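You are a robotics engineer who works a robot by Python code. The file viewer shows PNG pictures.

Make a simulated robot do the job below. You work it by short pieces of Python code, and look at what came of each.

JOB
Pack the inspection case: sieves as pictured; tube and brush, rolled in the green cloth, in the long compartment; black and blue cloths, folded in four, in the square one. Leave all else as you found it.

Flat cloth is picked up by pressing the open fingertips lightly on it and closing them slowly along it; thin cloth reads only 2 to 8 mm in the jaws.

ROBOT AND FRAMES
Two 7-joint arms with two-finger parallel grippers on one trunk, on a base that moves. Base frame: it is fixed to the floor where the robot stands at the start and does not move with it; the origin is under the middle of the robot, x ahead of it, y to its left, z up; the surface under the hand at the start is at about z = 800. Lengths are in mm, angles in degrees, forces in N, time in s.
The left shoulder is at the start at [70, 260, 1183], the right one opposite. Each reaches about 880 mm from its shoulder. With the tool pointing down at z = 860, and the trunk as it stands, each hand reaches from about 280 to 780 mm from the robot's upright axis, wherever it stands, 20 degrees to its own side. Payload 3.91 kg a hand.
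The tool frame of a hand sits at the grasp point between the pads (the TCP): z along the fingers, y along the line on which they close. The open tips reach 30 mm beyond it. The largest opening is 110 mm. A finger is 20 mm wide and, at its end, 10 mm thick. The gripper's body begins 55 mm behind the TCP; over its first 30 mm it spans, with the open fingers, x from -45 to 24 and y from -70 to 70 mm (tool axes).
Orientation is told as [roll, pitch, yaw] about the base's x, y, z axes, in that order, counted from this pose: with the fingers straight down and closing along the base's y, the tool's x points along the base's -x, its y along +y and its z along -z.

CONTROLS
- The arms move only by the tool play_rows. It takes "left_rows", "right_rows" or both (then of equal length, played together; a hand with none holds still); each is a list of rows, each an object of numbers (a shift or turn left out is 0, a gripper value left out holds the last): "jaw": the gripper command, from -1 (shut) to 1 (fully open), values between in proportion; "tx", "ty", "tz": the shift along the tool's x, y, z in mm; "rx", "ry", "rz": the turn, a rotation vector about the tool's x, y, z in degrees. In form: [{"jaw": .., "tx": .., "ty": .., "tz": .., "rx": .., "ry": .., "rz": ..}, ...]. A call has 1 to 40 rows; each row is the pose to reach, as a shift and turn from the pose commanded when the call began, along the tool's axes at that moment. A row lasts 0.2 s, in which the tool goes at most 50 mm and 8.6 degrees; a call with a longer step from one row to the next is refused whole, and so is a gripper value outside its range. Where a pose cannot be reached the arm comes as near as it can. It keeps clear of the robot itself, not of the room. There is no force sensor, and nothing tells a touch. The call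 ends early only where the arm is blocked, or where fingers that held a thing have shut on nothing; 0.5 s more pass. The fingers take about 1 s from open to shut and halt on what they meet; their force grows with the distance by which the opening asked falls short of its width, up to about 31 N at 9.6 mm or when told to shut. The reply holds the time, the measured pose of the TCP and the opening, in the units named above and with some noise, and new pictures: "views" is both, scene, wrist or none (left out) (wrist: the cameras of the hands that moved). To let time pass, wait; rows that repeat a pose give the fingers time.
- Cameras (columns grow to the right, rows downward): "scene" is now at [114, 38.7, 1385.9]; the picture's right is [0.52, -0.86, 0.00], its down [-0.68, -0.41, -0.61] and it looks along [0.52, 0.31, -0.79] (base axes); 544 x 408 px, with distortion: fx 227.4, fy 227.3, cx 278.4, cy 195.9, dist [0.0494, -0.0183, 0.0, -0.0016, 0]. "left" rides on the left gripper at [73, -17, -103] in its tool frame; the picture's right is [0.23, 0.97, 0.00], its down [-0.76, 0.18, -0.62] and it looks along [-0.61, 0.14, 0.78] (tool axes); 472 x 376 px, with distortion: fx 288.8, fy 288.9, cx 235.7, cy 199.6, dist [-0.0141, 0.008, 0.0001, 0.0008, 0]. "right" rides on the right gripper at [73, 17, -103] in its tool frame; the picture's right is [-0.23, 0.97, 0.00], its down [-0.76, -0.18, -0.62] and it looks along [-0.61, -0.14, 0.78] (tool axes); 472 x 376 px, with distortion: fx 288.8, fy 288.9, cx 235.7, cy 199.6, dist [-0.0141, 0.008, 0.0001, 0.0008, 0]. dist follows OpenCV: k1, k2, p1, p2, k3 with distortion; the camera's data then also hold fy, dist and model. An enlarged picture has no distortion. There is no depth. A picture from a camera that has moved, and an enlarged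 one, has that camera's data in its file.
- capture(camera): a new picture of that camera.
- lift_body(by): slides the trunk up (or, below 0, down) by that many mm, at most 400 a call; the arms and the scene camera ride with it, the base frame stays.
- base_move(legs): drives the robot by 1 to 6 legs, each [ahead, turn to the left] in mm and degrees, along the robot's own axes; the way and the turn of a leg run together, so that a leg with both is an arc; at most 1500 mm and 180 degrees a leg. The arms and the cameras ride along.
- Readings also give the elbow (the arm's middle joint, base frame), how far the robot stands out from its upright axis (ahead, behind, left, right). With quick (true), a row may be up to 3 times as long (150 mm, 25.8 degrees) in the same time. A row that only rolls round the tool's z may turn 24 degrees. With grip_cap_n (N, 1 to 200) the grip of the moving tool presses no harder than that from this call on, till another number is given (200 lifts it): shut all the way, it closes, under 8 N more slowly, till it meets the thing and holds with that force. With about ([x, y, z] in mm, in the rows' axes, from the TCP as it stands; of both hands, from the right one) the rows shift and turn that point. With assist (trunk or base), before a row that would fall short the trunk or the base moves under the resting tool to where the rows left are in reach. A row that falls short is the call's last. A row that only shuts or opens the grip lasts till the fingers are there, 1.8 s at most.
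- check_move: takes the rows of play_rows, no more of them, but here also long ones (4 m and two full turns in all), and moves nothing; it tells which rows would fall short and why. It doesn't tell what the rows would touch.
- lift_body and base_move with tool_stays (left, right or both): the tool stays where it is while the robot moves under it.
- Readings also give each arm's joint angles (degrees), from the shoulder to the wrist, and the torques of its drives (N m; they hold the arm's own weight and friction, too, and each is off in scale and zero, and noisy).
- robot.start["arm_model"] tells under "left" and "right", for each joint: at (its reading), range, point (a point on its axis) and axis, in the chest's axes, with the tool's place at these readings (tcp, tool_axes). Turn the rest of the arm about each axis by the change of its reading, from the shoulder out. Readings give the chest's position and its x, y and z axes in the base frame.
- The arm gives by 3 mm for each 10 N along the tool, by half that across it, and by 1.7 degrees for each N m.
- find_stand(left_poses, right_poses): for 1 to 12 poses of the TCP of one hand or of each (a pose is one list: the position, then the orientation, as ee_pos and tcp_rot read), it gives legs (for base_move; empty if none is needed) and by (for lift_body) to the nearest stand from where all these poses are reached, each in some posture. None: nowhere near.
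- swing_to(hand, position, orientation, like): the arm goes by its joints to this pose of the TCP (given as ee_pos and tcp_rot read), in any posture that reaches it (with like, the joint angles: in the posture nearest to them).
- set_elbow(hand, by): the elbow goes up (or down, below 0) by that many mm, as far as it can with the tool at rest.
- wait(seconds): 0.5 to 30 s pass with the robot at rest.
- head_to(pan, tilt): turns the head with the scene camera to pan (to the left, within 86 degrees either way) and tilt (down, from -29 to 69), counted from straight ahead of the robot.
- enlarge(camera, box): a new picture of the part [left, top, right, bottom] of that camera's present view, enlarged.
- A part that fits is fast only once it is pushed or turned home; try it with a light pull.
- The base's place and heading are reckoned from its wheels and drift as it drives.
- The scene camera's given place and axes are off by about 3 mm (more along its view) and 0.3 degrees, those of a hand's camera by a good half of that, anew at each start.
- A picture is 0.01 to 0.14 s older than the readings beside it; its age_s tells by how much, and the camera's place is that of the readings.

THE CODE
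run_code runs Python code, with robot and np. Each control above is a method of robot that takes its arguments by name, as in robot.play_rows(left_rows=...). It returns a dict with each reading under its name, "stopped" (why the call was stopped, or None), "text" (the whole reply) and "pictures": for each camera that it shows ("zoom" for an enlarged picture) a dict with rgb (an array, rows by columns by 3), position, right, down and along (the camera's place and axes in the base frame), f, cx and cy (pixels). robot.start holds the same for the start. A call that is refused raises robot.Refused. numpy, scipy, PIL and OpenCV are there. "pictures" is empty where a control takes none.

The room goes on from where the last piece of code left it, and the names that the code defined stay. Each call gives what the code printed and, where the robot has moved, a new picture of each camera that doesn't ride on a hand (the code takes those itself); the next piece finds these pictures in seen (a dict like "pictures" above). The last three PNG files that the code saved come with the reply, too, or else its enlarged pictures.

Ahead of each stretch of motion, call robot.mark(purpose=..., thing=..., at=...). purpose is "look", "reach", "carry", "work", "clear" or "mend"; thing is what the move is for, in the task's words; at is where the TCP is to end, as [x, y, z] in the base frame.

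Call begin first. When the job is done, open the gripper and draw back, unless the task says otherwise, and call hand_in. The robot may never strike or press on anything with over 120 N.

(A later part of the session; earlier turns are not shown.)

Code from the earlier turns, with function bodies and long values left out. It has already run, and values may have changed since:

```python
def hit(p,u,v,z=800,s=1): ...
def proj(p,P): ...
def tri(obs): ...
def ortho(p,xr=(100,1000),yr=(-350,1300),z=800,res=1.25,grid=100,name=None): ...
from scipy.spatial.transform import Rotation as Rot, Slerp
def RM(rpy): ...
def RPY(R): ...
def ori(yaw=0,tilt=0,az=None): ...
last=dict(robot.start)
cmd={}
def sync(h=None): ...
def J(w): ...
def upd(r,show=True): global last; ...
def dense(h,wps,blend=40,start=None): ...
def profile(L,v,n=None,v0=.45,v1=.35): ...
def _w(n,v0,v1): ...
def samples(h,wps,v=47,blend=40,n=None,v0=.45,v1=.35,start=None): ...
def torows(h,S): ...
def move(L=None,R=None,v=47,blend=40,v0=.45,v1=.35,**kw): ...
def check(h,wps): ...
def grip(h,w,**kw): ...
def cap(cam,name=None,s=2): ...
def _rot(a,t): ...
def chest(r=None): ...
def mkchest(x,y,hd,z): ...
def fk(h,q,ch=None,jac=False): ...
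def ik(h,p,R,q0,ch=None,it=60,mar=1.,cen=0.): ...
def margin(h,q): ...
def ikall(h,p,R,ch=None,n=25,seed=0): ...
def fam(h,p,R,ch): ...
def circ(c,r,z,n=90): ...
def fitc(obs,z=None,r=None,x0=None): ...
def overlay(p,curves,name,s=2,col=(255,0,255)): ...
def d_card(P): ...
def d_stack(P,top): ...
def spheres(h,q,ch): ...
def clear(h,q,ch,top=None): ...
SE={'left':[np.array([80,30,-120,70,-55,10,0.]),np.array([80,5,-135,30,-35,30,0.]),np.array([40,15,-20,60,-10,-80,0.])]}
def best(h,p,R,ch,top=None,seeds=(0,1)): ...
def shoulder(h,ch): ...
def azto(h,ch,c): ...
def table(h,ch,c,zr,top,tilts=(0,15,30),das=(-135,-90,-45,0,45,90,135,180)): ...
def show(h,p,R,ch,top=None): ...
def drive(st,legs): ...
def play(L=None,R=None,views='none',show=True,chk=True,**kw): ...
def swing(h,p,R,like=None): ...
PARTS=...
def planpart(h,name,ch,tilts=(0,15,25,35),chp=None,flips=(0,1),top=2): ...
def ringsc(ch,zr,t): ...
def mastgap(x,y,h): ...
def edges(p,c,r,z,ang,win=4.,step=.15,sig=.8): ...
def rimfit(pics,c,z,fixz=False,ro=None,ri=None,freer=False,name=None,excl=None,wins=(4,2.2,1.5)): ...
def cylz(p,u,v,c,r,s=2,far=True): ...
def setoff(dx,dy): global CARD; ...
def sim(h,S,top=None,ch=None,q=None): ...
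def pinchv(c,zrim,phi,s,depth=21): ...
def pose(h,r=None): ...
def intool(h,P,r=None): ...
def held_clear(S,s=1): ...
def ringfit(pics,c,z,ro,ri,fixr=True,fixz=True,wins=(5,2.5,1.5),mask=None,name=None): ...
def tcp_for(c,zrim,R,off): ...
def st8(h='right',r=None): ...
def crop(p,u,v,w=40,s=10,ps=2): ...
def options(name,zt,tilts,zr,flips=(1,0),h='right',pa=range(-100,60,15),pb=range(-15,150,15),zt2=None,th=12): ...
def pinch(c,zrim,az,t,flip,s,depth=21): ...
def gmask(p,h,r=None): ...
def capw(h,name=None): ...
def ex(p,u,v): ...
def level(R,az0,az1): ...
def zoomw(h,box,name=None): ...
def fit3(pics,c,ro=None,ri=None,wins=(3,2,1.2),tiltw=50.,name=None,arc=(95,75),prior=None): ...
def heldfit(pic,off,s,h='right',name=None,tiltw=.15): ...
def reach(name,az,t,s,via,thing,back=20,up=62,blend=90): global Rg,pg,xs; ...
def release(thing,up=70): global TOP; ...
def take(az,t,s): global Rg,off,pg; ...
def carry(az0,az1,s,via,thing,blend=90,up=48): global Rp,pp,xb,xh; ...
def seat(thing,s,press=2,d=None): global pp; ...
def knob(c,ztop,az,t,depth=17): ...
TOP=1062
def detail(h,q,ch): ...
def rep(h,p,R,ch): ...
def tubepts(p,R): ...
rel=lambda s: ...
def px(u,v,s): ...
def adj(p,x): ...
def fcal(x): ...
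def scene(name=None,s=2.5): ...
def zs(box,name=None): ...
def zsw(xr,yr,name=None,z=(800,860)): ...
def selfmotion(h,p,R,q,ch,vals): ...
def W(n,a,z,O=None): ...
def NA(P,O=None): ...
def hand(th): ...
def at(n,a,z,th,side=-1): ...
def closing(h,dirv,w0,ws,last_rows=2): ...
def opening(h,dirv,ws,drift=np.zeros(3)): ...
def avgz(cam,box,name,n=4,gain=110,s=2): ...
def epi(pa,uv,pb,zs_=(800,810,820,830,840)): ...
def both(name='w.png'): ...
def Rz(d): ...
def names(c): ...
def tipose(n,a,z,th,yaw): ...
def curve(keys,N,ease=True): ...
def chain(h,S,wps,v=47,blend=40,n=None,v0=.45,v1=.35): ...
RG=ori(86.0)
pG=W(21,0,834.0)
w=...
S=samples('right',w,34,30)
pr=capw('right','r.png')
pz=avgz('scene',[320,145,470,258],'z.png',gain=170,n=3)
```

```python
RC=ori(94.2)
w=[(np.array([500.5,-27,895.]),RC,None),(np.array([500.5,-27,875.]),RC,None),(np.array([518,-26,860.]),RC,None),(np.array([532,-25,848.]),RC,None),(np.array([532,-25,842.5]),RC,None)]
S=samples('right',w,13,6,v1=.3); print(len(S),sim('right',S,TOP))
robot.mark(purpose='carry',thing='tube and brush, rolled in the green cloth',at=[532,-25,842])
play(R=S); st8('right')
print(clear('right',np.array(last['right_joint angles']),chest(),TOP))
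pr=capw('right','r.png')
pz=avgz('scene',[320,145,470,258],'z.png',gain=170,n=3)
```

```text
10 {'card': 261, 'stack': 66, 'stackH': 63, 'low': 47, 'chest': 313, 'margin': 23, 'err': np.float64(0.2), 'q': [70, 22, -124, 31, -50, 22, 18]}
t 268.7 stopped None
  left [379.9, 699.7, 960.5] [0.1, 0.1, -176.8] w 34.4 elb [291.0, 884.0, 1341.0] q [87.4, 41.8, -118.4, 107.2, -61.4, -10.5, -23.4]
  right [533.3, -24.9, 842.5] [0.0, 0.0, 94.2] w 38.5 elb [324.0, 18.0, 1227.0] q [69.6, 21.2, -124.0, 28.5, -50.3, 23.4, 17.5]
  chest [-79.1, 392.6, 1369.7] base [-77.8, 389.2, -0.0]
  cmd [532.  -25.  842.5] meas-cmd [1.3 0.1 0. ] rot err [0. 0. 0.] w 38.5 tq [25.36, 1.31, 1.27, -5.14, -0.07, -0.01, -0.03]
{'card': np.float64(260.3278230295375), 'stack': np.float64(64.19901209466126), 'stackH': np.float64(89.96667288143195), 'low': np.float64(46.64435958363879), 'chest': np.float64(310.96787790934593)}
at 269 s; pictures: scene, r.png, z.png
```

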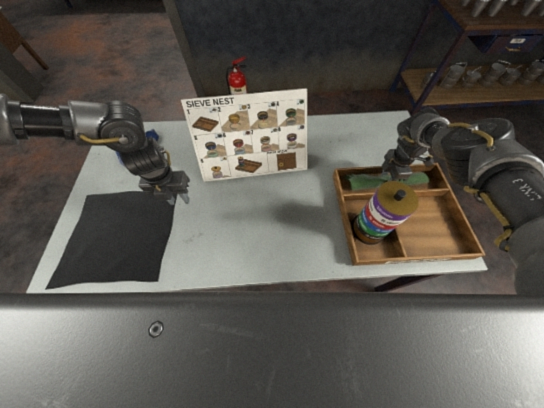

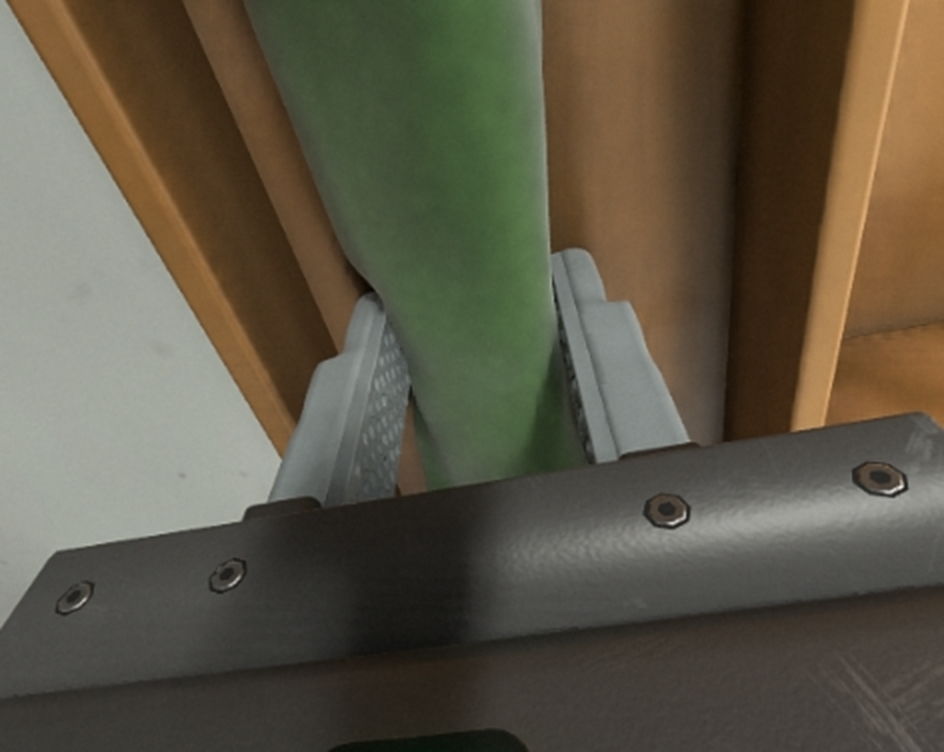

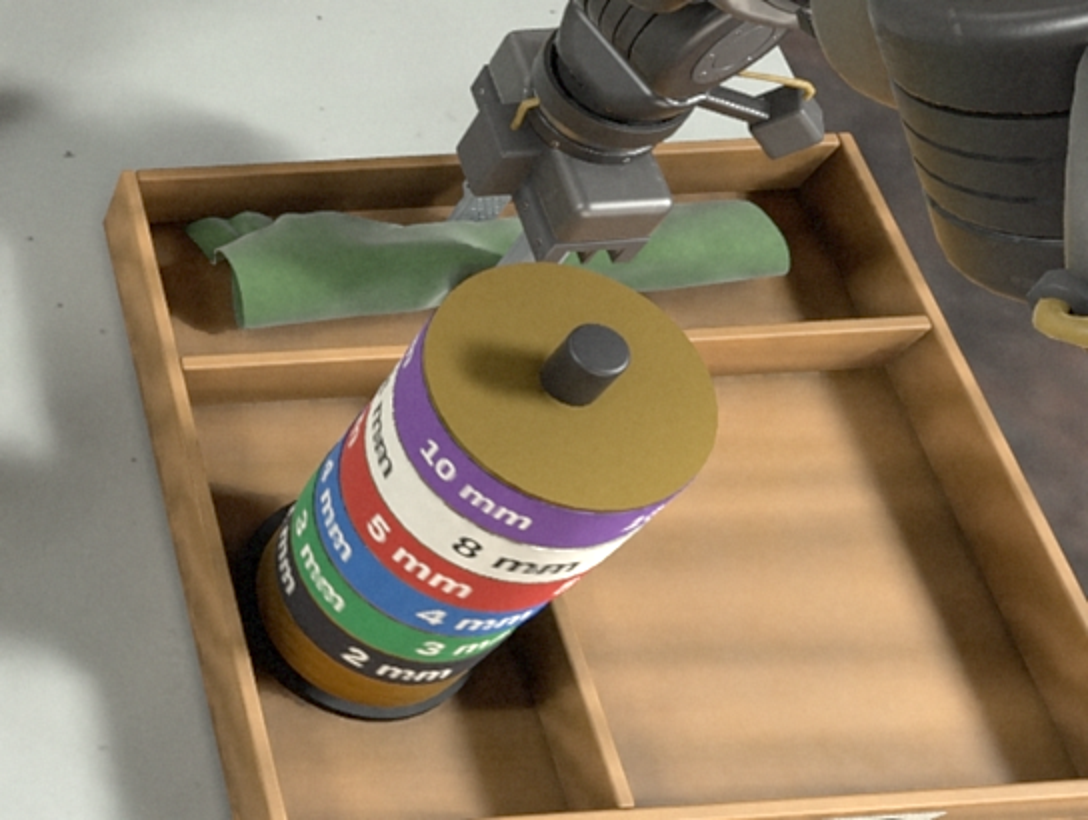

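```python
p_=cmd['right'][0].copy(); eu=np.array([np.cos(np.radians(4.2)),np.sin(np.radians(4.2)),0]); ev=np.array([-eu[1],eu[0],0])
S=[(p_-eu*d,RC,J(w)) for d,w in ((1.5,42),(4,47),(5.5,52))]
S=chain('right',S,[(p_-eu*6+[0,0,45],RC,52),(np.array([520,-10,1000.]),ori(93),40)],36,15)
print(len(S),sim('right',S,TOP))
robot.mark(purpose='clear',thing='tube and brush, rolled in the green cloth',at=[520,-10,1000])
play(R=S,grip_cap_n=200)
pr=capw('right','r.png')
pz=avgz('scene',[320,145,470,258],'z.png',gain=170,n=3)
```

```text
10 {'card': 261, 'stack': 66, 'stackH': 71, 'low': 46, 'chest': 313, 'margin': 17, 'err': np.float64(0.2), 'q': [89, 37, -113, 67, -67, 8, 28]}
t 271.0 stopped None
  left [380.0, 699.5, 960.4] [0.0, 0.1, -176.8] w 34.4 elb [291.0, 883.0, 1342.0] q [87.4, 41.7, -118.4, 107.1, -61.4, -10.5, -23.5]
  right [521.2, -10.3, 999.1] [0.1, -0.2, 93.2] w 40.3 elb [310.0, -72.0, 1353.0] q [89.2, 36.8, -114.8, 66.3, -66.4, 9.5, 28.3]
  chest [-78.9, 392.4, 1370.0] base [-77.7, 389.2, -0.0]
at 271 s; pictures: scene, r.png, z.png
```

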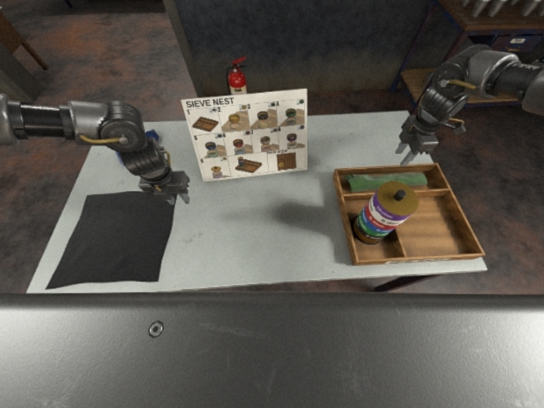

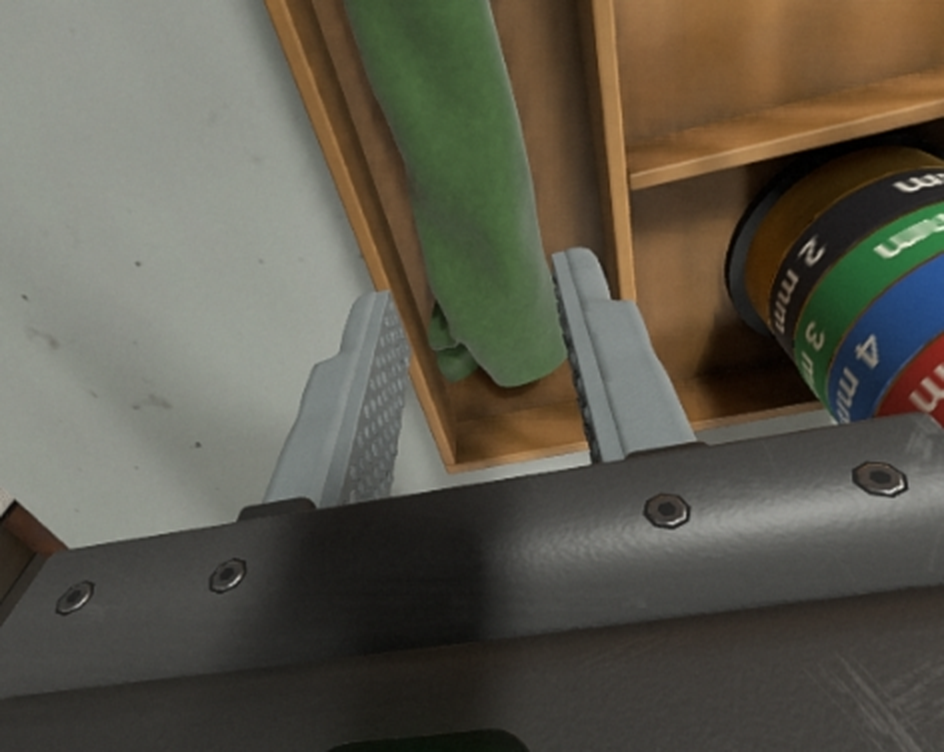

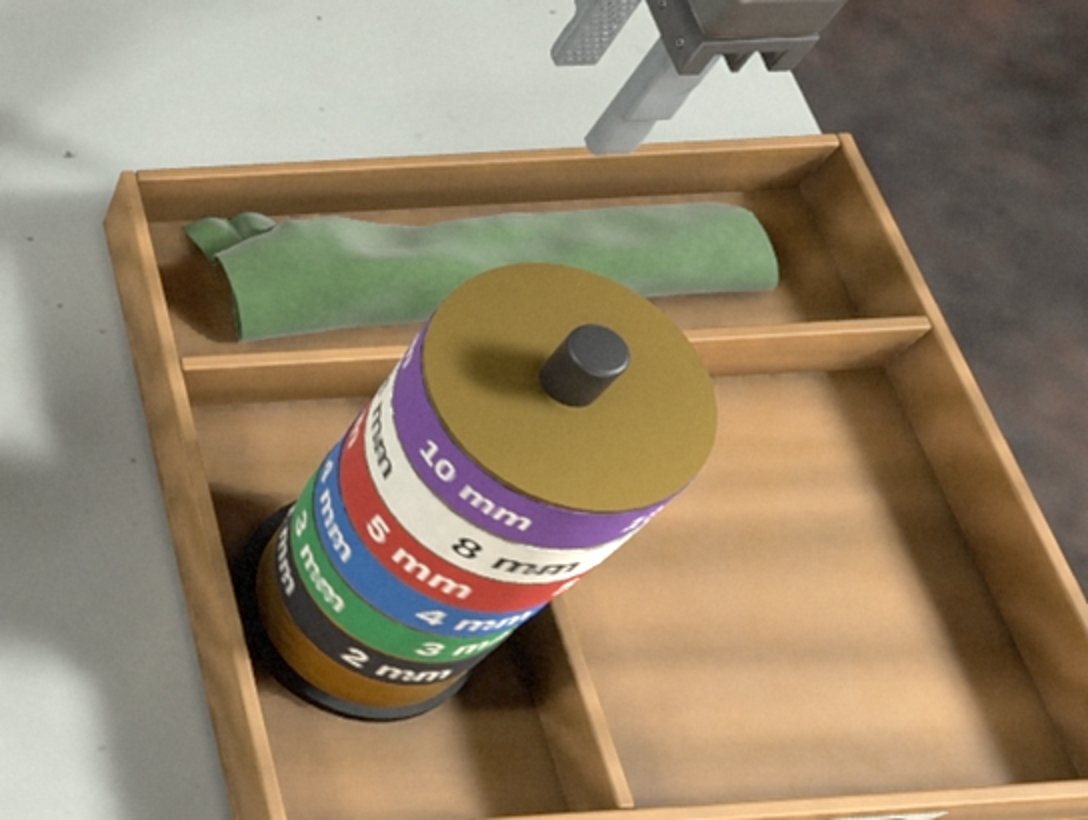

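```python
print(SE)
for nm,uv in (('sq far-left',(470,347)),('sq far-right',(931,326)),('sq near-left',(634,806))):
    print(nm,hit(pz,*uv,850,2).round(1))
pc=avgz('scene',[340,170,500,290],'c.png',gain=170,n=2)
pb=avgz('scene',[30,110,200,300],'b.png',gain=120,n=3)
```

```text
{'left': [array([  80.,   30., -120.,   70.,  -55.,   10.,    0.]), array([  80.,    5., -135.,   30.,  -35.,   30.,    0.]), array([ 40.,  15., -20.,  60., -10., -80.,   0.])], 'right': [array([  80.,   30., -120.,   70.,  -55.,   10.,    0.]), array([  80.,    5., -135.,   30.,  -35.,   30.,    0.]), array([ 40.,  15., -20.,  60., -10., -80.,   0.])]}
sq far-left [459.7  13.6 850. ]
sq far-right [ 473.4 -223.1  850. ]
sq near-left [229.2  -5.7 850. ]
at 271 s; pictures: c.png, b.png
```

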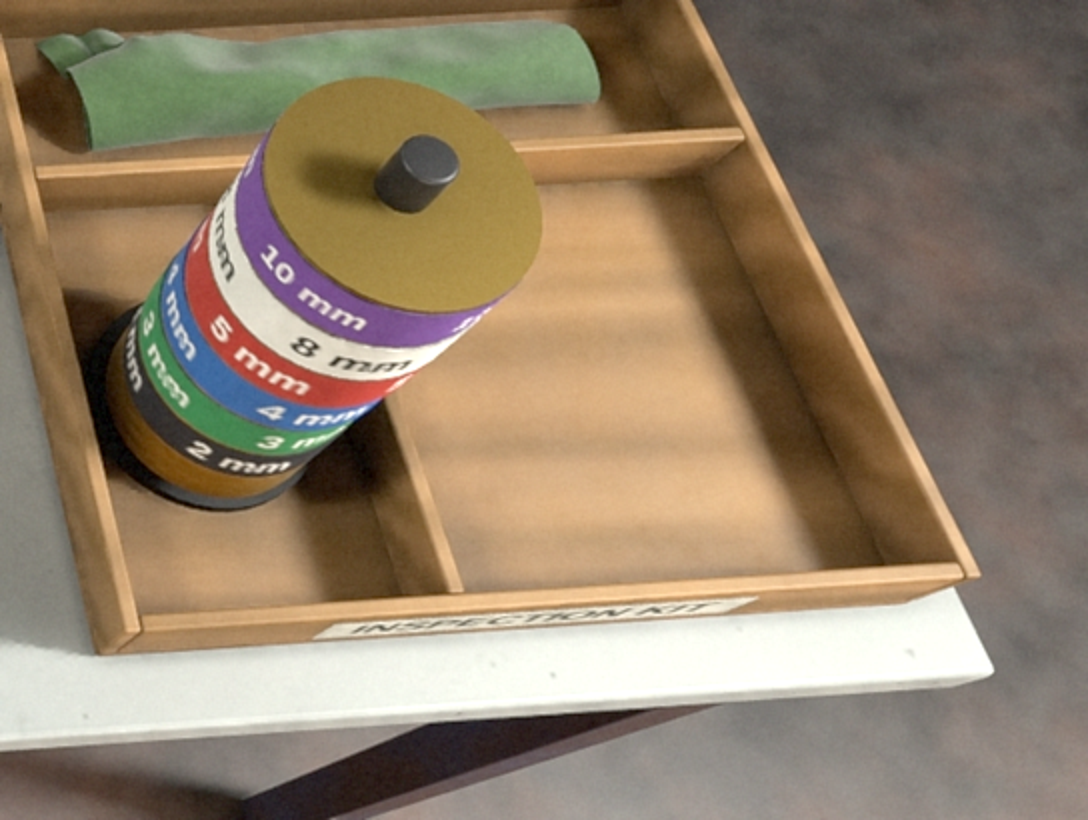

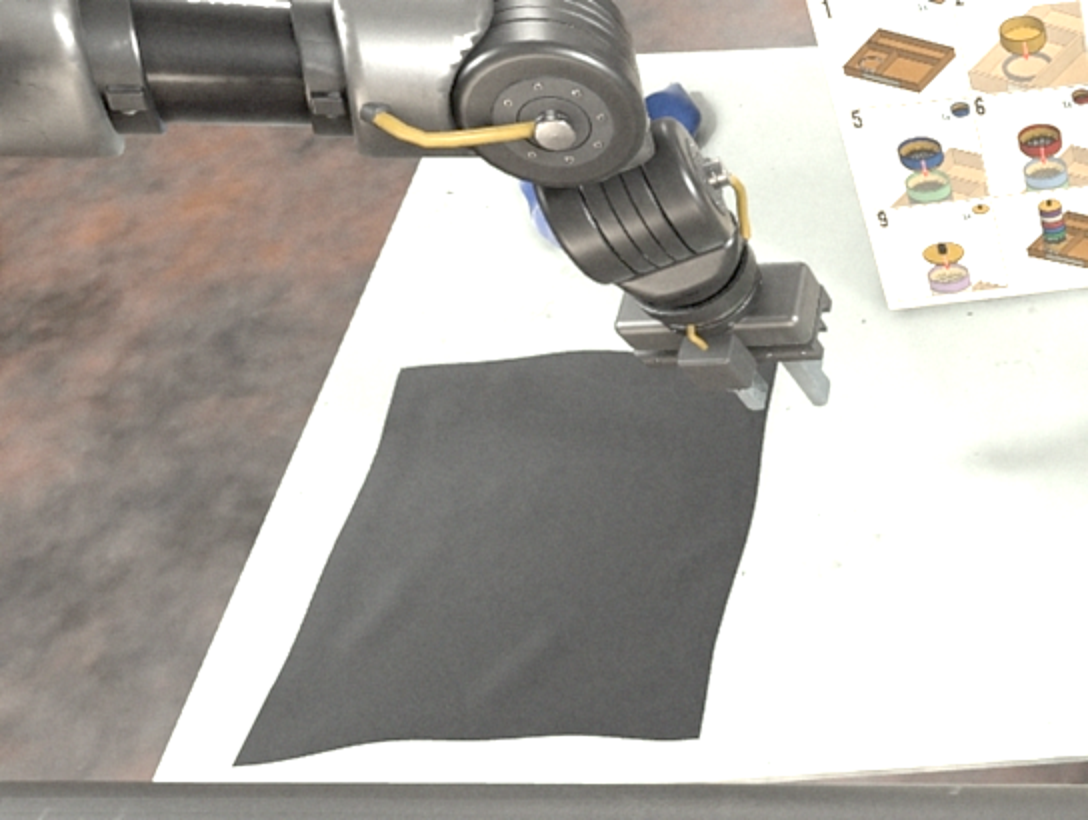

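```python
SQ=np.array([351,-115,0.])
def armarm(qL,qR,ch):
    A,ra,_=spheres('left',qL,ch); B,rb,_=spheres('right',qR,ch)
    return (np.linalg.norm(A[:,None]-B[None],axis=2)-ra[:,None]-rb[None]).min()
def pair(c,az,d,z,lam=0,lead=0):
    "both fingertip poses on a fold line with centre c; az: heading from right to left hand; lam: outward lean; lead: wrist leans towards az-90 (if >0)"
    e=np.array([np.cos(np.radians(az)),np.sin(np.radians(az)),0]); out=[]
    for s in (1,-1):
        R=ori(az+180 if s>0 else az); f=np.array([e[1],-e[0],0])
        R=Rot.from_rotvec(e*np.radians(lead)).as_matrix()@Rot.from_rotvec(f*np.radians(-lam*s)).as_matrix()@R
        tip=np.array([c[0],c[1],z])+s*e*d/2; out.append((tip-30*R[:,2],R))
    return out
t=pair(SQ,4.2,140,830,10,20); print(t[0][1][:,2],t[1][1][:,2],t[0][1][:,0],t[1][1][:,0])
def evalpath(poses,ch,top=TOP):
    res={}; qs={}
    for i,h in enumerate(('left','right')):
        b=best(h,*poses[0][i],ch,top)
        if b[1] is None: return None
        q=b[1]; qs[h]=[]; m=99; cl={}
        for P in poses:
            q,e=ik(h,*P[i],q,ch,it=40,cen=1)
            if e>1: return None
            qs[h].append(q); m=min(m,margin(h,q).min())
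            for k,v in clear(h,q,ch,top).items(): cl[k]=min(cl.get(k,1e9),round(v))
        res[h]=dict(m=round(m),**cl,q0=qs[h][0].round().astype(int).tolist(),q1=q.round().astype(int).tolist())
    res['aa']=round(min(armarm(a,b,ch) for a,b in zip(qs['left'],qs['right'])))
    return res
poses=[pair(SQ+ev*v,4.2,140,z,8,l) for v,z,l in ((70,1010,0),(30,930,5),(-30,865,12),(-78,828,18))]
import time; t0=time.time()
for bx,by,hd in ((-78,0,0),(-78,-60,0),(-60,20,-20),(-60,20,-35),(-30,60,-35),(-30,100,-45),(0,120,-50),(-90,-20,-20)):
    for z in (1290,1360):
        r_=evalpath(poses,mkchest(bx,by,hd,z)); print(bx,by,hd,z,'leg',round(np.hypot(bx-238,by+260)),'mast',round(mastgap(bx,by,hd)),r_)
print(time.time()-t0)
```

```text
[-0.2  0.3 -0.9] [ 0.1  0.3 -0.9] [ 1.   0.1 -0.2] [-1.  -0.  -0.2]
-78 0 0 1290 leg 409 mast 333 None
-78 0 0 1360 leg 409 mast 333 None
-78 -60 0 1290 leg 374 mast 336 None
-78 -60 0 1360 leg 374 mast 336 None
-60 20 -20 1290 leg 409 mast 273 None
-60 20 -20 1360 leg 409 mast 273 None
-60 20 -35 1290 leg 409 mast 240 None
-60 20 -35 1360 leg 409 mast 240 None
-30 60 -35 1290 leg 417 mast 208 None
-30 60 -35 1360 leg 417 mast 208 None
-30 100 -45 1290 leg 449 mast 184 {'left': {'m': 15, 'card': 323, 'stack': 97, 'stackH': 43, 'low': 35, 'chest': 217, 'q0': [110, 36, -117, 126, -63, 10, 47], 'q1': [84, -4, -130, 52, -69, 32, 19]}, 'right': {'m': 1, 'card': 480, 'stack': 96, 'stackH': 43, 'low': 35, 'chest': 85, 'q0': [102, -18, -97, 112, -75, -2, 171], 'q1': [74, 10, -103, 90, -58, -4, 119]}, 'aa': 68}
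-30 100 -45 1360 leg 449 mast 184 {'left': {'m': 7, 'card': 331, 'stack': 97, 'stackH': 43, 'low': 35, 'chest': 217, 'q0': [98, 36, -116, 122, -63, 1, 42], 'q1': [73, -11, -140, 32, -65, 39, 13]}, 'right': {'m': 3, 'card': 480, 'stack': 96, 'stackH': 43, 'low': 35, 'chest': 84, 'q0': [95, -20, -107, 109, -70, -9, 168], 'q1': [64, 8, -101, 79, -57, -8, 107]}, 'aa': 58}
0 120 -50 1290 leg 448 mast 142 {'left': {'m': 12, 'card': 316, 'stack': 97, 'stackH': 43, 'low': 35, 'chest': 190, 'q0': [110, 37, -116, 132, -63, 7, 56], 'q1': [84, 1, -127, 61, -67, 27, 27]}, 'right': {'m': 1, 'card': 480, 'stack': 96, 'stackH': 43, 'low': 35, 'chest': 75, 'q0': [108, -18, -102, 117, -66, -1, 171], 'q1': [74, 9, -105, 90, -58, -2, 115]}, 'aa': 75}
0 120 -50 1360 leg 448 mast 142 {'left': {'m': 16, 'card': 323, 'stack': 97, 'stackH': 43, 'low': 35, 'chest': 190, 'q0': [98, 37, -116, 127, -63, -3, 51], 'q1': [74, -4, -128, 42, -68, 27, 17]}, 'right': {'m': 4, 'card': 480, 'stack': 96, 'stackH': 43, 'low': 35, 'chest': 75, 'q0': [95, -19, -107, 113, -69, -10, 166], 'q1': [65, 7, -102, 78, -57, -6, 104]}, 'aa': 74}
-90 -20 -20 1290 leg 406 mast 305 None
-90 -20 -20 1360 leg 406 mast 305 None
0.8088080883026123
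at 271 s; pictures: none, as the robot has not moved
```

```python
poses=[pair(SQ+ev*v,4.2,140,z,6,l) for v,z,l in ((65,1000,0),(25,925,5),(-30,865,12),(-78,828,18))]
res=[]; t0=time.time()
for hd in (-40,-50,-60,-70,-80):
    for bx in (-60,-20,20,60):
        for by in (60,120,180,240,300):
            if mastgap(bx,by,hd)<40 or np.hypot(bx-238,by+260)<405: continue
            for z in (1280,1340):
                r_=evalpath(poses,mkchest(bx,by,hd,z))
                if r_: res.append((min(r_['left']['m'],r_['right']['m']),bx,by,hd,z,r_))
res.sort(key=lambda a:-a[0]); print(time.time()-t0,len(res))
for a in res[:12]: print(a)
```

```text
8.089701890945435 22
(11, 60, 240, -60, 1280, {'left': {'m': 11, 'card': 315, 'stack': 91, 'stackH': 36, 'low': 36, 'chest': 216, 'q0': [109, 28, -115, 124, -62, 7, 68], 'q1': [83, -9, -136, 41, -67, 42, 29]}, 'right': {'m': 17, 'card': 478, 'stack': 90, 'stackH': 35, 'low': 36, 'chest': 146, 'q0': [109, -6, -107, 118, -62, 2, 149], 'q1': [80, 6, -110, 74, -60, 14, 96]}, 'aa': 42})
(8, 20, 180, -50, 1280, {'left': {'m': 8, 'card': 325, 'stack': 91, 'stackH': 36, 'low': 36, 'chest': 220, 'q0': [109, 26, -116, 122, -62, 9, 59], 'q1': [83, -14, -139, 40, -67, 43, 23]}, 'right': {'m': 8, 'card': 478, 'stack': 90, 'stackH': 35, 'low': 36, 'chest': 115, 'q0': [109, -9, -106, 120, -63, 1, 164], 'q1': [78, 14, -107, 87, -58, 4, 110]}, 'aa': 40})
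(8, 60, 180, -60, 1280, {'left': {'m': 8, 'card': 322, 'stack': 91, 'stackH': 36, 'low': 36, 'chest': 165, 'q0': [111, 33, -116, 136, -62, 3, 74], 'q1': [86, 5, -125, 68, -66, 25, 39]}, 'right': {'m': 9, 'card': 478, 'stack': 90, 'stackH': 35, 'low': 36, 'chest': 94, 'q0': [109, -14, -104, 121, -63, 1, 160], 'q1': [79, 6, -109, 84, -59, 7, 105]}, 'aa': 66})
(8, 60, 180, -60, 1340, {'left': {'m': 11, 'card': 333, 'stack': 91, 'stackH': 36, 'low': 36, 'chest': 165, 'q0': [100, 32, -117, 133, -62, -6, 70], 'q1': [77, 2, -124, 55, -67, 22, 32]}, 'right': {'m': 8, 'card': 478, 'stack': 90, 'stackH': 35, 'low': 36, 'chest': 94, 'q0': [98, -15, -108, 117, -66, -7, 156], 'q1': [71, 4, -107, 74, -59, 4, 96]}, 'aa': 65})
(6, 20, 180, -60, 1280, {'left': {'m': 11, 'card': 322, 'stack': 91, 'stackH': 36, 'low': 36, 'chest': 190, 'q0': [111, 39, -117, 133, -64, 5, 65], 'q1': [86, 7, -126, 63, -67, 27, 33]}, 'right': {'m': 6, 'card': 478, 'stack': 90, 'stackH': 35, 'low': 36, 'chest': 114, 'q0': [107, -17, -103, 111, -64, 4, 154], 'q1': [79, -1, -109, 74, -60, 11, 102]}, 'aa': 61})
(5, 20, 180, -60, 1340, {'left': {'m': 15, 'card': 330, 'stack': 91, 'stackH': 36, 'low': 36, 'chest': 190, 'q0': [100, 39, -117, 129, -63, -4, 61], 'q1': [77, 3, -125, 50, -67, 25, 25]}, 'right': {'m': 5, 'card': 478, 'stack': 90, 'stackH': 35, 'low': 36, 'chest': 114, 'q0': [97, -18, -107, 108, -67, -4, 150], 'q1': [71, -3, -107, 63, -60, 8, 93]}, 'aa': 60})
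(4, -20, 120, -50, 1280, {'left': {'m': 15, 'card': 325, 'stack': 91, 'stackH': 36, 'low': 36, 'chest': 207, 'q0': [111, 37, -118, 129, -64, 7, 53], 'q1': [86, 1, -128, 60, -68, 28, 25]}, 'right': {'m': 4, 'card': 478, 'stack': 90, 'stackH': 35, 'low': 36, 'chest': 95, 'q0': [107, -19, -102, 110, -66, 3, 165], 'q1': [77, 5, -106, 84, -59, 3, 115]}, 'aa': 58})
(3, -20, 120, -50, 1340, {'left': {'m': 15, 'card': 331, 'stack': 91, 'stackH': 36, 'low': 36, 'chest': 207, 'q0': [101, 37, -117, 125, -63, -1, 49], 'q1': [77, -3, -128, 46, -69, 26, 17]}, 'right': {'m': 3, 'card': 478, 'stack': 90, 'stackH': 35, 'low': 36, 'chest': 95, 'q0': [97, -20, -106, 107, -69, -5, 162], 'q1': [69, 3, -104, 75, -59, -1, 106]}, 'aa': 56})
(3, 20, 120, -50, 1340, {'left': {'m': 14, 'card': 331, 'stack': 91, 'stackH': 36, 'low': 36, 'chest': 176, 'q0': [100, 32, -117, 130, -63, -4, 58], 'q1': [77, -3, -126, 54, -68, 22, 25]}, 'right': {'m': 3, 'card': 478, 'stack': 90, 'stackH': 35, 'low': 36, 'chest': 69, 'q0': [98, -19, -107, 116, -68, -8, 169], 'q1': [68, 9, -105, 85, -58, -5, 109]}, 'aa': 62})
(3, -20, 180, -60, 1280, {'left': {'m': 16, 'card': 321, 'stack': 91, 'stackH': 36, 'low': 36, 'chest': 220, 'q0': [111, 44, -119, 128, -65, 7, 56], 'q1': [86, 7, -128, 57, -68, 30, 26]}, 'right': {'m': 3, 'card': 478, 'stack': 90, 'stackH': 35, 'low': 36, 'chest': 134, 'q0': [106, -20, -103, 101, -65, 7, 148], 'q1': [79, -8, -109, 61, -61, 15, 98]}, 'aa': 56})
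(3, 20, 240, -60, 1280, {'left': {'m': 3, 'card': 320, 'stack': 91, 'stackH': 36, 'low': 36, 'chest': 237, 'q0': [109, 32, -117, 121, -63, 9, 61], 'q1': [83, -9, -144, 36, -63, 49, 26]}, 'right': {'m': 13, 'card': 478, 'stack': 90, 'stackH': 35, 'low': 36, 'chest': 166, 'q0': [107, -10, -107, 109, -63, 5, 145], 'q1': [80, -1, -111, 62, -60, 18, 93]}, 'aa': 33})
(3, 20, 240, -70, 1280, {'left': {'m': 13, 'card': 317, 'stack': 91, 'stackH': 36, 'low': 36, 'chest': 211, 'q0': [112, 46, -119, 131, -65, 6, 66], 'q1': [85, 13, -126, 59, -67, 29, 32]}, 'right': {'m': 3, 'card': 478, 'stack': 90, 'stackH': 35, 'low': 36, 'chest': 157, 'q0': [106, -19, -104, 99, -64, 8, 135], 'q1': [80, -20, -122, 41, -59, 33, 86]}, 'aa': 55})
at 271 s; pictures: none, as the robot has not moved
```

```python
def U(az): return np.array([np.cos(np.radians(az)),np.sin(np.radians(az)),0])
def fold1(c0,az0,d,c1,az1,half=165):
    f=U(az1-90)   # away from the robot; dragging goes along -f
    return [pair(c0,az0,d,800),pair(c0,az0,d,900),pair((c0+c1+f*half/2)/2,(az0+az1)/2,d,985),pair(c1+f*half/2,az1,d,980),pair(c1,az1,d,895,0,-12),pair(c1-f*(half/2-12),az1,d,818,0,-25)]
for bx,by,z in ((-100,760,1370),(-100,760,1320),(-120,780,1340)):
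    ch=mkchest(bx,by,0,z)
    for c1,az1 in (((385,770),135),((375,740),130),((380,780),125)):
        c1=np.array([*c1,0.])
        r_=evalpath(fold1(np.array([324,940,0.]),92.6,308,c1,az1),ch)
        r2=evalpath([pair(c1,az1-90,141,800),pair(c1,az1-90,141,900),pair(c1,az1-75,141,1020)],ch)
        print(bx,by,z,c1,az1,'\n  ',r_,'\n  ',r2)
```

```text
-100 760 1370 [385. 770.   0.] 135 
   None 
   {'left': {'m': 20, 'card': 116, 'stack': 638, 'stackH': 618, 'low': 34, 'chest': 251, 'q0': [65, -1, -105, 51, -63, -10, 7], 'q1': [99, 6, -118, 92, -63, 8, 55]}, 'right': {'m': 19, 'card': 152, 'stack': 339, 'stackH': 498, 'low': 34, 'chest': 206, 'q0': [64, 3, -109, 77, -64, -20, 119], 'q1': [100, 4, -116, 106, -63, 3, 130]}, 'aa': 20}
-100 760 1370 [375. 740.   0.] 130 
   None 
   {'left': {'m': 17, 'card': 98, 'stack': 603, 'stackH': 581, 'low': 34, 'chest': 244, 'q0': [64, -6, -104, 46, -64, -11, 2], 'q1': [99, 1, -117, 89, -63, 9, 53]}, 'right': {'m': 19, 'card': 168, 'stack': 313, 'stackH': 478, 'low': 34, 'chest': 188, 'q0': [64, 7, -110, 83, -64, -23, 125], 'q1': [100, 8, -117, 112, -63, 0, 137]}, 'aa': 16}
-100 760 1370 [380. 780.   0.] 125 
   {'left': {'m': 3, 'card': 322, 'stack': 594, 'stackH': 651, 'low': 17, 'chest': 65, 'q0': [59, 45, -101, 94, -58, -24, 47], 'q1': [68, -15, -139, 104, -81, -39, 169]}, 'right': {'m': 15, 'card': 73, 'stack': 173, 'stackH': 347, 'low': 17, 'chest': 223, 'q0': [63, -7, -108, 67, -66, -19, 71], 'q1': [55, 33, -96, 94, -36, -36, 5]}, 'aa': 156} 
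   {'left': {'m': 20, 'card': 112, 'stack': 638, 'stackH': 615, 'low': 34, 'chest': 251, 'q0': [65, -1, -105, 50, -63, -10, -3], 'q1': [99, 6, -118, 91, -63, 9, 44]}, 'right': {'m': 17, 'card': 168, 'stack': 352, 'stackH': 527, 'low': 34, 'chest': 187, 'q0': [63, 1, -108, 77, -66, -22, 131], 'q1': [99, 2, -115, 107, -64, 2, 143]}, 'aa': 17}
-100 760 1320 [385. 770.   0.] 135 
   None 
   {'left': {'m': 20, 'card': 116, 'stack': 638, 'stackH': 618, 'low': 34, 'chest': 267, 'q0': [74, 1, -111, 63, -64, -5, 19], 'q1': [106, 6, -118, 95, -62, 14, 58]}, 'right': {'m': 19, 'card': 152, 'stack': 338, 'stackH': 498, 'low': 34, 'chest': 206, 'q0': [73, 3, -113, 87, -65, -16, 129], 'q1': [107, 5, -115, 109, -62, 9, 132]}, 'aa': 19}
-100 760 1320 [375. 740.   0.] 130 
   None 
   {'left': {'m': 19, 'card': 98, 'stack': 602, 'stackH': 581, 'low': 34, 'chest': 262, 'q0': [73, -3, -111, 59, -65, -5, 15], 'q1': [106, 2, -117, 92, -62, 15, 55]}, 'right': {'m': 19, 'card': 168, 'stack': 313, 'stackH': 478, 'low': 34, 'chest': 188, 'q0': [73, 7, -114, 93, -65, -18, 135], 'q1': [108, 9, -116, 115, -62, 6, 139]}, 'aa': 15}
-100 760 1320 [380. 780.   0.] 125 
   None 
   {'left': {'m': 20, 'card': 112, 'stack': 638, 'stackH': 615, 'low': 34, 'chest': 267, 'q0': [74, 1, -111, 62, -64, -5, 8], 'q1': [106, 6, -118, 94, -63, 14, 47]}, 'right': {'m': 17, 'card': 168, 'stack': 352, 'stackH': 527, 'low': 34, 'chest': 187, 'q0': [72, 0, -112, 86, -67, -17, 141], 'q1': [107, 2, -114, 110, -63, 8, 146]}, 'aa': 17}
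-120 780 1340 [385. 770.   0.] 135 
   None 
   {'left': {'m': 18, 'card': 116, 'stack': 638, 'stackH': 618, 'low': 34, 'chest': 259, 'q0': [69, -5, -108, 46, -65, -5, 8], 'q1': [103, 2, -118, 86, -63, 14, 54]}, 'right': {'m': 20, 'card': 152, 'stack': 343, 'stackH': 498, 'low': 34, 'chest': 226, 'q0': [70, 5, -111, 81, -64, -16, 121], 'q1': [104, 7, -117, 106, -63, 7, 127]}, 'aa': 17}
-120 780 1340 [375. 740.   0.] 130 
   None 
   {'left': {'m': 13, 'card': 98, 'stack': 603, 'stackH': 581, 'low': 34, 'chest': 250, 'q0': [68, -10, -106, 40, -66, -5, 2], 'q1': [102, -2, -118, 83, -63, 16, 51]}, 'right': {'m': 19, 'card': 168, 'stack': 317, 'stackH': 478, 'low': 34, 'chest': 208, 'q0': [70, 10, -112, 87, -64, -19, 127], 'q1': [105, 11, -117, 112, -63, 5, 133]}, 'aa': 13}
-120 780 1340 [380. 780.   0.] 125 
   {'left': {'m': 3, 'card': 322, 'stack': 599, 'stackH': 651, 'low': 17, 'chest': 85, 'q0': [66, 43, -106, 96, -60, -21, 53], 'q1': [74, -17, -137, 106, -80, -33, 169]}, 'right': {'m': 15, 'card': 73, 'stack': 180, 'stackH': 347, 'low': 17, 'chest': 241, 'q0': [69, -4, -112, 72, -65, -14, 75], 'q1': [59, 35, -96, 95, -40, -33, 7]}, 'aa': 161} 
   {'left': {'m': 18, 'card': 112, 'stack': 638, 'stackH': 615, 'low': 34, 'chest': 260, 'q0': [69, -5, -107, 45, -65, -4, -2], 'q1': [103, 3, -118, 85, -63, 15, 43]}, 'right': {'m': 18, 'card': 168, 'stack': 356, 'stackH': 527, 'low': 34, 'chest': 207, 'q0': [69, 3, -111, 81, -66, -17, 133], 'q1': [104, 5, -115, 107, -63, 6, 140]}, 'aa': 14}
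at 271 s; pictures: none, as the robot has not moved
```

```python
def pair(c,az,d,z,lam=0,lead=0,cam=(1,-1)):
    "fingertip poses (left,right) on a fold line, centre c; az: heading from right to left hand; cam: +1 camera towards az; lam: outward lean; lead>0: wrist leans towards az-90"
    e=U(az); f=U(az-90); out=[]
    for s,k in zip((1,-1),cam):
        R=ori(az+180 if k>0 else az)
        R=Rot.from_rotvec(e*np.radians(lead)).as_matrix()@Rot.from_rotvec(f*np.radians(-lam*s)).as_matrix()@R
        tip=np.array([c[0],c[1],z])+s*e*d/2; out.append((tip-30*R[:,2],R))
    return out
def fold1(c0,az0,d,c1,az1,half=165):
    f=U(az1-90); k=dict(cam=(-1,-1))
    return [pair(c0,az0,d,800,**k),pair(c0,az0,d,900,**k),pair((c0+c1+f*half/2)/2,(az0+az1)/2,d,985,**k),pair(c1+f*half/2,az1,d,980,**k),pair(c1,az1,d,895,0,-12,**k),pair(c1-f*(half/2-12),az1,d,818,0,-25,**k)]
for bx,by,z in ((-100,760,1370),(-100,760,1330)):
    ch=mkchest(bx,by,0,z)
    for c1,az1 in (((385,770),135),((385,780),140),((375,800),135)):
        c1=np.array([*c1,0.])
        r_=evalpath(fold1(np.array([324,940,0.]),92.6,308,c1,az1),ch)
        r2=evalpath([pair(c1,az1-90,141,800,4),pair(c1,az1-90,141,900,5),pair(c1,az1-75,141,1020,6)],ch)
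        print(bx,by,z,c1,az1,'\n  ',r_,'\n  ',r2)
wr=[(np.array([518,150,1010.]),ori(92),30),(np.array([480,290,1020.]),ori(92),28),(np.array([300,330,1030.]),ori(92),28)]
wl=[(np.array([300,770,1030.]),ori(-268),28)]
wl=[(np.array([340,735,995.]),ori(-222),30)]+wl
print(sim('right',samples('right',wr),TOP),sim('left',samples('left',wl),TOP))
```

```text
-100 760 1370 [385. 770.   0.] 135 
   {'left': {'m': 2, 'card': 294, 'stack': 550, 'stackH': 585, 'low': 17, 'chest': 73, 'q0': [62, 45, -105, 95, -55, -22, -132], 'q1': [68, -21, -137, 97, -81, -30, -4]}, 'right': {'m': 7, 'card': 72, 'stack': 180, 'stackH': 354, 'low': 17, 'chest': 223, 'q0': [63, -7, -108, 67, -66, -19, 71], 'q1': [57, 31, -95, 85, -37, -25, -8]}, 'aa': 144} 
   {'left': {'m': 21, 'card': 116, 'stack': 650, 'stackH': 623, 'low': 33, 'chest': 254, 'q0': [66, 0, -105, 48, -62, -5, 5], 'q1': [97, 10, -115, 91, -61, 11, 51]}, 'right': {'m': 20, 'card': 157, 'stack': 315, 'stackH': 484, 'low': 33, 'chest': 197, 'q0': [62, 6, -106, 81, -63, -26, 117], 'q1': [98, 9, -114, 111, -61, -4, 130]}, 'aa': 59}
-100 760 1370 [385. 780.   0.] 140 
   None 
   {'left': {'m': 22, 'card': 128, 'stack': 664, 'stackH': 640, 'low': 33, 'chest': 256, 'q0': [66, 3, -106, 53, -62, -6, 11], 'q1': [97, 12, -115, 94, -61, 9, 57]}, 'right': {'m': 20, 'card': 153, 'stack': 321, 'stackH': 486, 'low': 33, 'chest': 207, 'q0': [63, 5, -106, 79, -62, -25, 111], 'q1': [98, 8, -114, 108, -61, -3, 124]}, 'aa': 60}
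-100 760 1370 [375. 800.   0.] 135 
   {'left': {'m': 4, 'card': 314, 'stack': 578, 'stackH': 616, 'low': 17, 'chest': 63, 'q0': [62, 45, -105, 95, -55, -22, -132], 'q1': [68, -19, -140, 103, -80, -32, 0]}, 'right': {'m': 4, 'card': 88, 'stack': 191, 'stackH': 381, 'low': 17, 'chest': 223, 'q0': [63, -7, -108, 67, -66, -19, 71], 'q1': [57, 28, -95, 86, -37, -28, -5]}, 'aa': 143} 
   {'left': {'m': 22, 'card': 144, 'stack': 678, 'stackH': 651, 'low': 33, 'chest': 258, 'q0': [66, 5, -106, 57, -61, -6, 7], 'q1': [98, 15, -115, 96, -61, 9, 51]}, 'right': {'m': 19, 'card': 169, 'stack': 341, 'stackH': 515, 'low': 33, 'chest': 187, 'q0': [62, 2, -106, 79, -64, -27, 119], 'q1': [98, 4, -113, 109, -62, -4, 133]}, 'aa': 58}
-100 760 1330 [385. 770.   0.] 135 
   {'left': {'m': 1, 'card': 294, 'stack': 552, 'stackH': 585, 'low': 17, 'chest': 73, 'q0': [68, 47, -107, 102, -59, -21, -126], 'q1': [74, -22, -135, 105, -82, -25, 2]}, 'right': {'m': 9, 'card': 72, 'stack': 162, 'stackH': 354, 'low': 17, 'chest': 226, 'q0': [71, -7, -113, 75, -66, -14, 81], 'q1': [62, 33, -96, 92, -41, -26, -1]}, 'aa': 150} 
   {'left': {'m': 21, 'card': 116, 'stack': 650, 'stackH': 623, 'low': 33, 'chest': 267, 'q0': [72, 2, -110, 59, -63, -2, 14], 'q1': [103, 10, -116, 93, -61, 15, 54]}, 'right': {'m': 20, 'card': 157, 'stack': 316, 'stackH': 484, 'low': 33, 'chest': 197, 'q0': [70, 6, -110, 89, -64, -22, 126], 'q1': [104, 9, -113, 113, -61, 1, 132]}, 'aa': 57}
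-100 760 1330 [385. 780.   0.] 140 
   None 
   {'left': {'m': 22, 'card': 128, 'stack': 664, 'stackH': 640, 'low': 33, 'chest': 269, 'q0': [72, 5, -109, 63, -62, -3, 20], 'q1': [103, 13, -115, 97, -61, 13, 59]}, 'right': {'m': 21, 'card': 153, 'stack': 321, 'stackH': 486, 'low': 33, 'chest': 207, 'q0': [70, 5, -110, 87, -63, -21, 120], 'q1': [104, 8, -113, 111, -61, 2, 126]}, 'aa': 60}
-100 760 1330 [375. 800.   0.] 135 
   {'left': {'m': 2, 'card': 314, 'stack': 581, 'stackH': 616, 'low': 17, 'chest': 63, 'q0': [68, 47, -107, 102, -59, -21, -126], 'q1': [75, -21, -139, 111, -80, -27, 7]}, 'right': {'m': 6, 'card': 88, 'stack': 175, 'stackH': 381, 'low': 17, 'chest': 226, 'q0': [71, -7, -113, 75, -66, -14, 81], 'q1': [62, 30, -97, 93, -42, -29, 2]}, 'aa': 148} 
   {'left': {'m': 22, 'card': 144, 'stack': 678, 'stackH': 651, 'low': 33, 'chest': 271, 'q0': [72, 7, -110, 67, -62, -4, 15], 'q1': [103, 15, -116, 99, -61, 13, 54]}, 'right': {'m': 19, 'card': 169, 'stack': 342, 'stackH': 515, 'low': 33, 'chest': 187, 'q0': [69, 2, -110, 86, -65, -22, 129], 'q1': [104, 5, -112, 112, -61, 1, 136]}, 'aa': 57}
{'card': 164, 'stack': 100, 'stackH': 58, 'low': 205, 'chest': 175, 'margin': 2, 'err': np.float64(0.0), 'q': [85, 8, -101, 118, -82, -10, 108]} {'card': 176, 'stack': 522, 'stackH': 499, 'low': 167, 'chest': 244, 'margin': 17, 'err': np.float64(0.2), 'q': [102, 58, -126, 127, -65, -10, -113]}
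at 271 s; pictures: none, as the robot has not moved
```

```python
def fold1(c0,az0,d,c1,az1,half=165,ld=-22):
    f=U(az1-90); k=dict(cam=(-1,-1))
    return [pair(c0,az0,d,800,**k),pair(c0,az0,d,900,**k),pair((c0+c1+f*half/2)/2,(az0+az1)/2,d,985,**k),pair(c1+f*half/2,az1,d,980,**k),pair(c1,az1,d,895,0,ld/2,**k),pair(c1-f*(half/2-12),az1,d,818,0,ld,**k)]
def brief(r_): return None if r_ is None else {h:(r_[h]['m'],r_[h]['card'],r_[h]['stack'],r_[h]['chest'],r_[h]['q0'],r_[h]['q1']) for h in ('left','right')}|{'aa':r_['aa']}
for bx,by,z in ((-110,770,1370),):
    ch=mkchest(bx,by,0,z)
    for c1,az1 in (((390,790),120),((390,820),120),((390,800),112),((400,830),115)):
        c1=np.array([*c1,0.])
        r_=evalpath(fold1(np.array([324,940,0.]),92.6,308,c1,az1),ch)
        r2=evalpath([pair(c1,az1-90,141,800,4),pair(c1,az1-85,141,900,5),pair(c1,az1-70,141,1020,6)],ch)
        print(bx,by,z,c1,az1,'\n  ',brief(r_),'\n  ',brief(r2))
```

```text
-110 770 1370 [390. 790.   0.] 120 
   {'left': (9, 282, 631, 103, [62, 43, -106, 93, -56, -22, -131], [70, -6, -135, 105, -75, -42, -28]), 'right': (15, 69, 195, 227, [64, -6, -108, 66, -65, -18, 70], [57, 30, -96, 92, -42, -37, 14]), 'aa': 153} 
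   {'left': (14, 105, 653, 251, [66, -9, -111, 30, -62, 6, -16], [97, 8, -116, 83, -62, 15, 36]), 'right': (18, 171, 349, 192, [61, 2, -103, 76, -65, -27, 131], [98, 6, -113, 108, -62, -4, 140]), 'aa': 39}
-110 770 1370 [390. 820.   0.] 120 
   {'left': (10, 301, 659, 103, [62, 43, -106, 93, -56, -22, -131], [70, -2, -136, 108, -74, -45, -29]), 'right': (9, 75, 212, 227, [64, -6, -108, 66, -65, -18, 70], [57, 26, -97, 90, -43, -38, 17]), 'aa': 153} 
   {'left': (20, 129, 684, 258, [66, -3, -107, 37, -63, 1, -17], [97, 12, -117, 86, -62, 14, 34]), 'right': (17, 177, 377, 192, [60, -2, -102, 71, -66, -28, 130], [97, 2, -112, 104, -63, -3, 141]), 'aa': 47}
-110 770 1370 [390. 800.   0.] 112 
   {'left': (12, 272, 673, 113, [62, 43, -106, 93, -56, -22, -131], [69, 3, -132, 108, -72, -49, -44]), 'right': (17, 81, 200, 227, [64, -6, -108, 66, -65, -18, 70], [56, 29, -98, 96, -45, -44, 27]), 'aa': 153} 
   {'left': (12, 102, 645, 249, [67, -11, -118, 27, -60, 12, -22], [97, 7, -117, 80, -62, 17, 26]), 'right': (16, 182, 366, 185, [59, -1, -101, 74, -67, -29, 139], [98, 3, -113, 107, -64, -5, 151]), 'aa': 19}
-110 770 1370 [400. 830.   0.] 115 
   {'left': (12, 292, 693, 118, [62, 43, -106, 93, -56, -22, -131], [69, 7, -131, 108, -72, -50, -44]), 'right': (9, 70, 221, 227, [64, -6, -108, 66, -65, -18, 70], [58, 24, -98, 91, -45, -41, 24]), 'aa': 153} 
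   {'left': (17, 124, 684, 257, [67, -6, -113, 29, -61, 9, -24], [97, 11, -117, 81, -63, 16, 26]), 'right': (16, 177, 393, 197, [59, -5, -99, 66, -68, -28, 132], [97, -1, -112, 101, -64, -2, 146]), 'aa': 28}
at 271 s; pictures: none, as the robot has not moved
```

```python
wr=[(np.array([520,150,1010.]),ori(92),30),(np.array([480,285,1015.]),ori(92),28),(np.array([345,300,1020.]),ori(92),28)]
wl=[(np.array([355,735,990.]),ori(-222),30),(np.array([330,770,1020.]),ori(-268),28)]
robot.mark(purpose='reach',thing='black cloth',at=[331,785,860])
move(L=wl,R=wr,v=47,blend=40)
print(clear('right',np.array(last['right_joint angles']),chest(),TOP))
def hull(path,z=None):
    "clearances of both arms (as they stand) along a base path"
    ch=chest(); b=np.array(last['robot x, y, heading']); w={}
    for x,y,hd in path[::3]:
        c=mkchest(x,y,hd,ch[0][2])
        for h in ('left','right'):
            for k,v in clear(h,np.array(last[h+'_joint angles']),c,TOP).items(): w[h[0]+k]=min(w.get(h[0]+k,1e9),round(v))
        w['mast']=min(w.get('mast',1e9),round(mastgap(x,y,hd)))
    return w
legs=[[0,94.8],[382,0],[0,-94.8]]
print(hull(drive(last['robot x, y, heading'],legs)))
```

```text
t 274.1 stopped None
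  left [329.1, 769.3, 1020.8] [-0.5, -0.1, 91.5] w 28.5 elb [222.0, 954.0, 1384.0] q [97.8, 56.7, -121.3, 121.1, -66.2, -9.3, -117.0]
  right [345.0, 299.6, 1019.5] [0.1, -0.1, 92.4] w 27.4 elb [367.0, 84.0, 1376.0] q [92.9, 11.4, -113.1, 112.8, -68.0, -5.8, 97.1]
  chest [-79.0, 392.5, 1369.1] base [-77.7, 389.2, -0.0]
{'card': np.float64(288.81047794198304), 'stack': np.float64(137.81743062886142), 'stackH': np.float64(81.87242231578311), 'low': np.float64(223.37542050314778), 'chest': np.float64(219.50123553958906)}
  -> -78 389 95
  -> -110 770 95
  -> -110 770 0
{'lcard': 274, 'lstack': 604, 'lstackH': 544, 'llow': 99, 'lchest': 267, 'rcard': 262, 'rstack': 148, 'rstackH': 91, 'rlow': 223, 'rchest': 220, 'mast': 137}
at 274 s; pictures: scene
```

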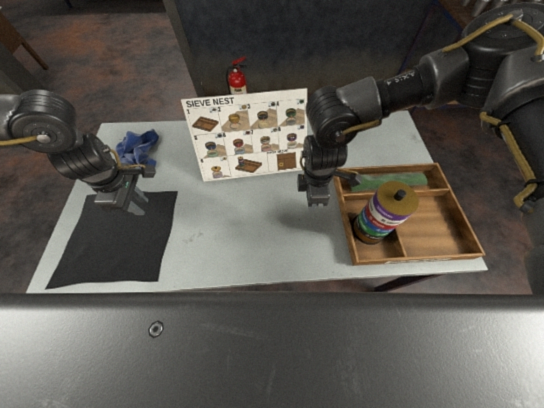

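```python
pb=avgz('scene',[30,110,220,300],'b.png',gain=140,n=2)
r=robot.base_move(legs=legs[:1]); upd(r,True); sync()
ps=scene('s.png',2)
```

```text
t 278.8 stopped None
  left [-500.3, 755.3, 1020.5] [-0.5, -0.1, -171.3] w 28.5 elb [-671.0, 627.0, 1384.0] q [97.6, 56.7, -121.2, 121.0, -66.3, -9.3, -116.5]
  right [-35.3, 824.9, 1019.7] [0.2, -0.1, -171.0] w 27.4 elb [176.0, 871.0, 1376.0] q [92.9, 11.5, -113.0, 112.7, -68.0, -5.6, 97.0]
  chest [-79.0, 392.7, 1369.1] base [-82.2, 394.6, 96.2]
at 279 s; pictures: scene, b.png, s.png
```

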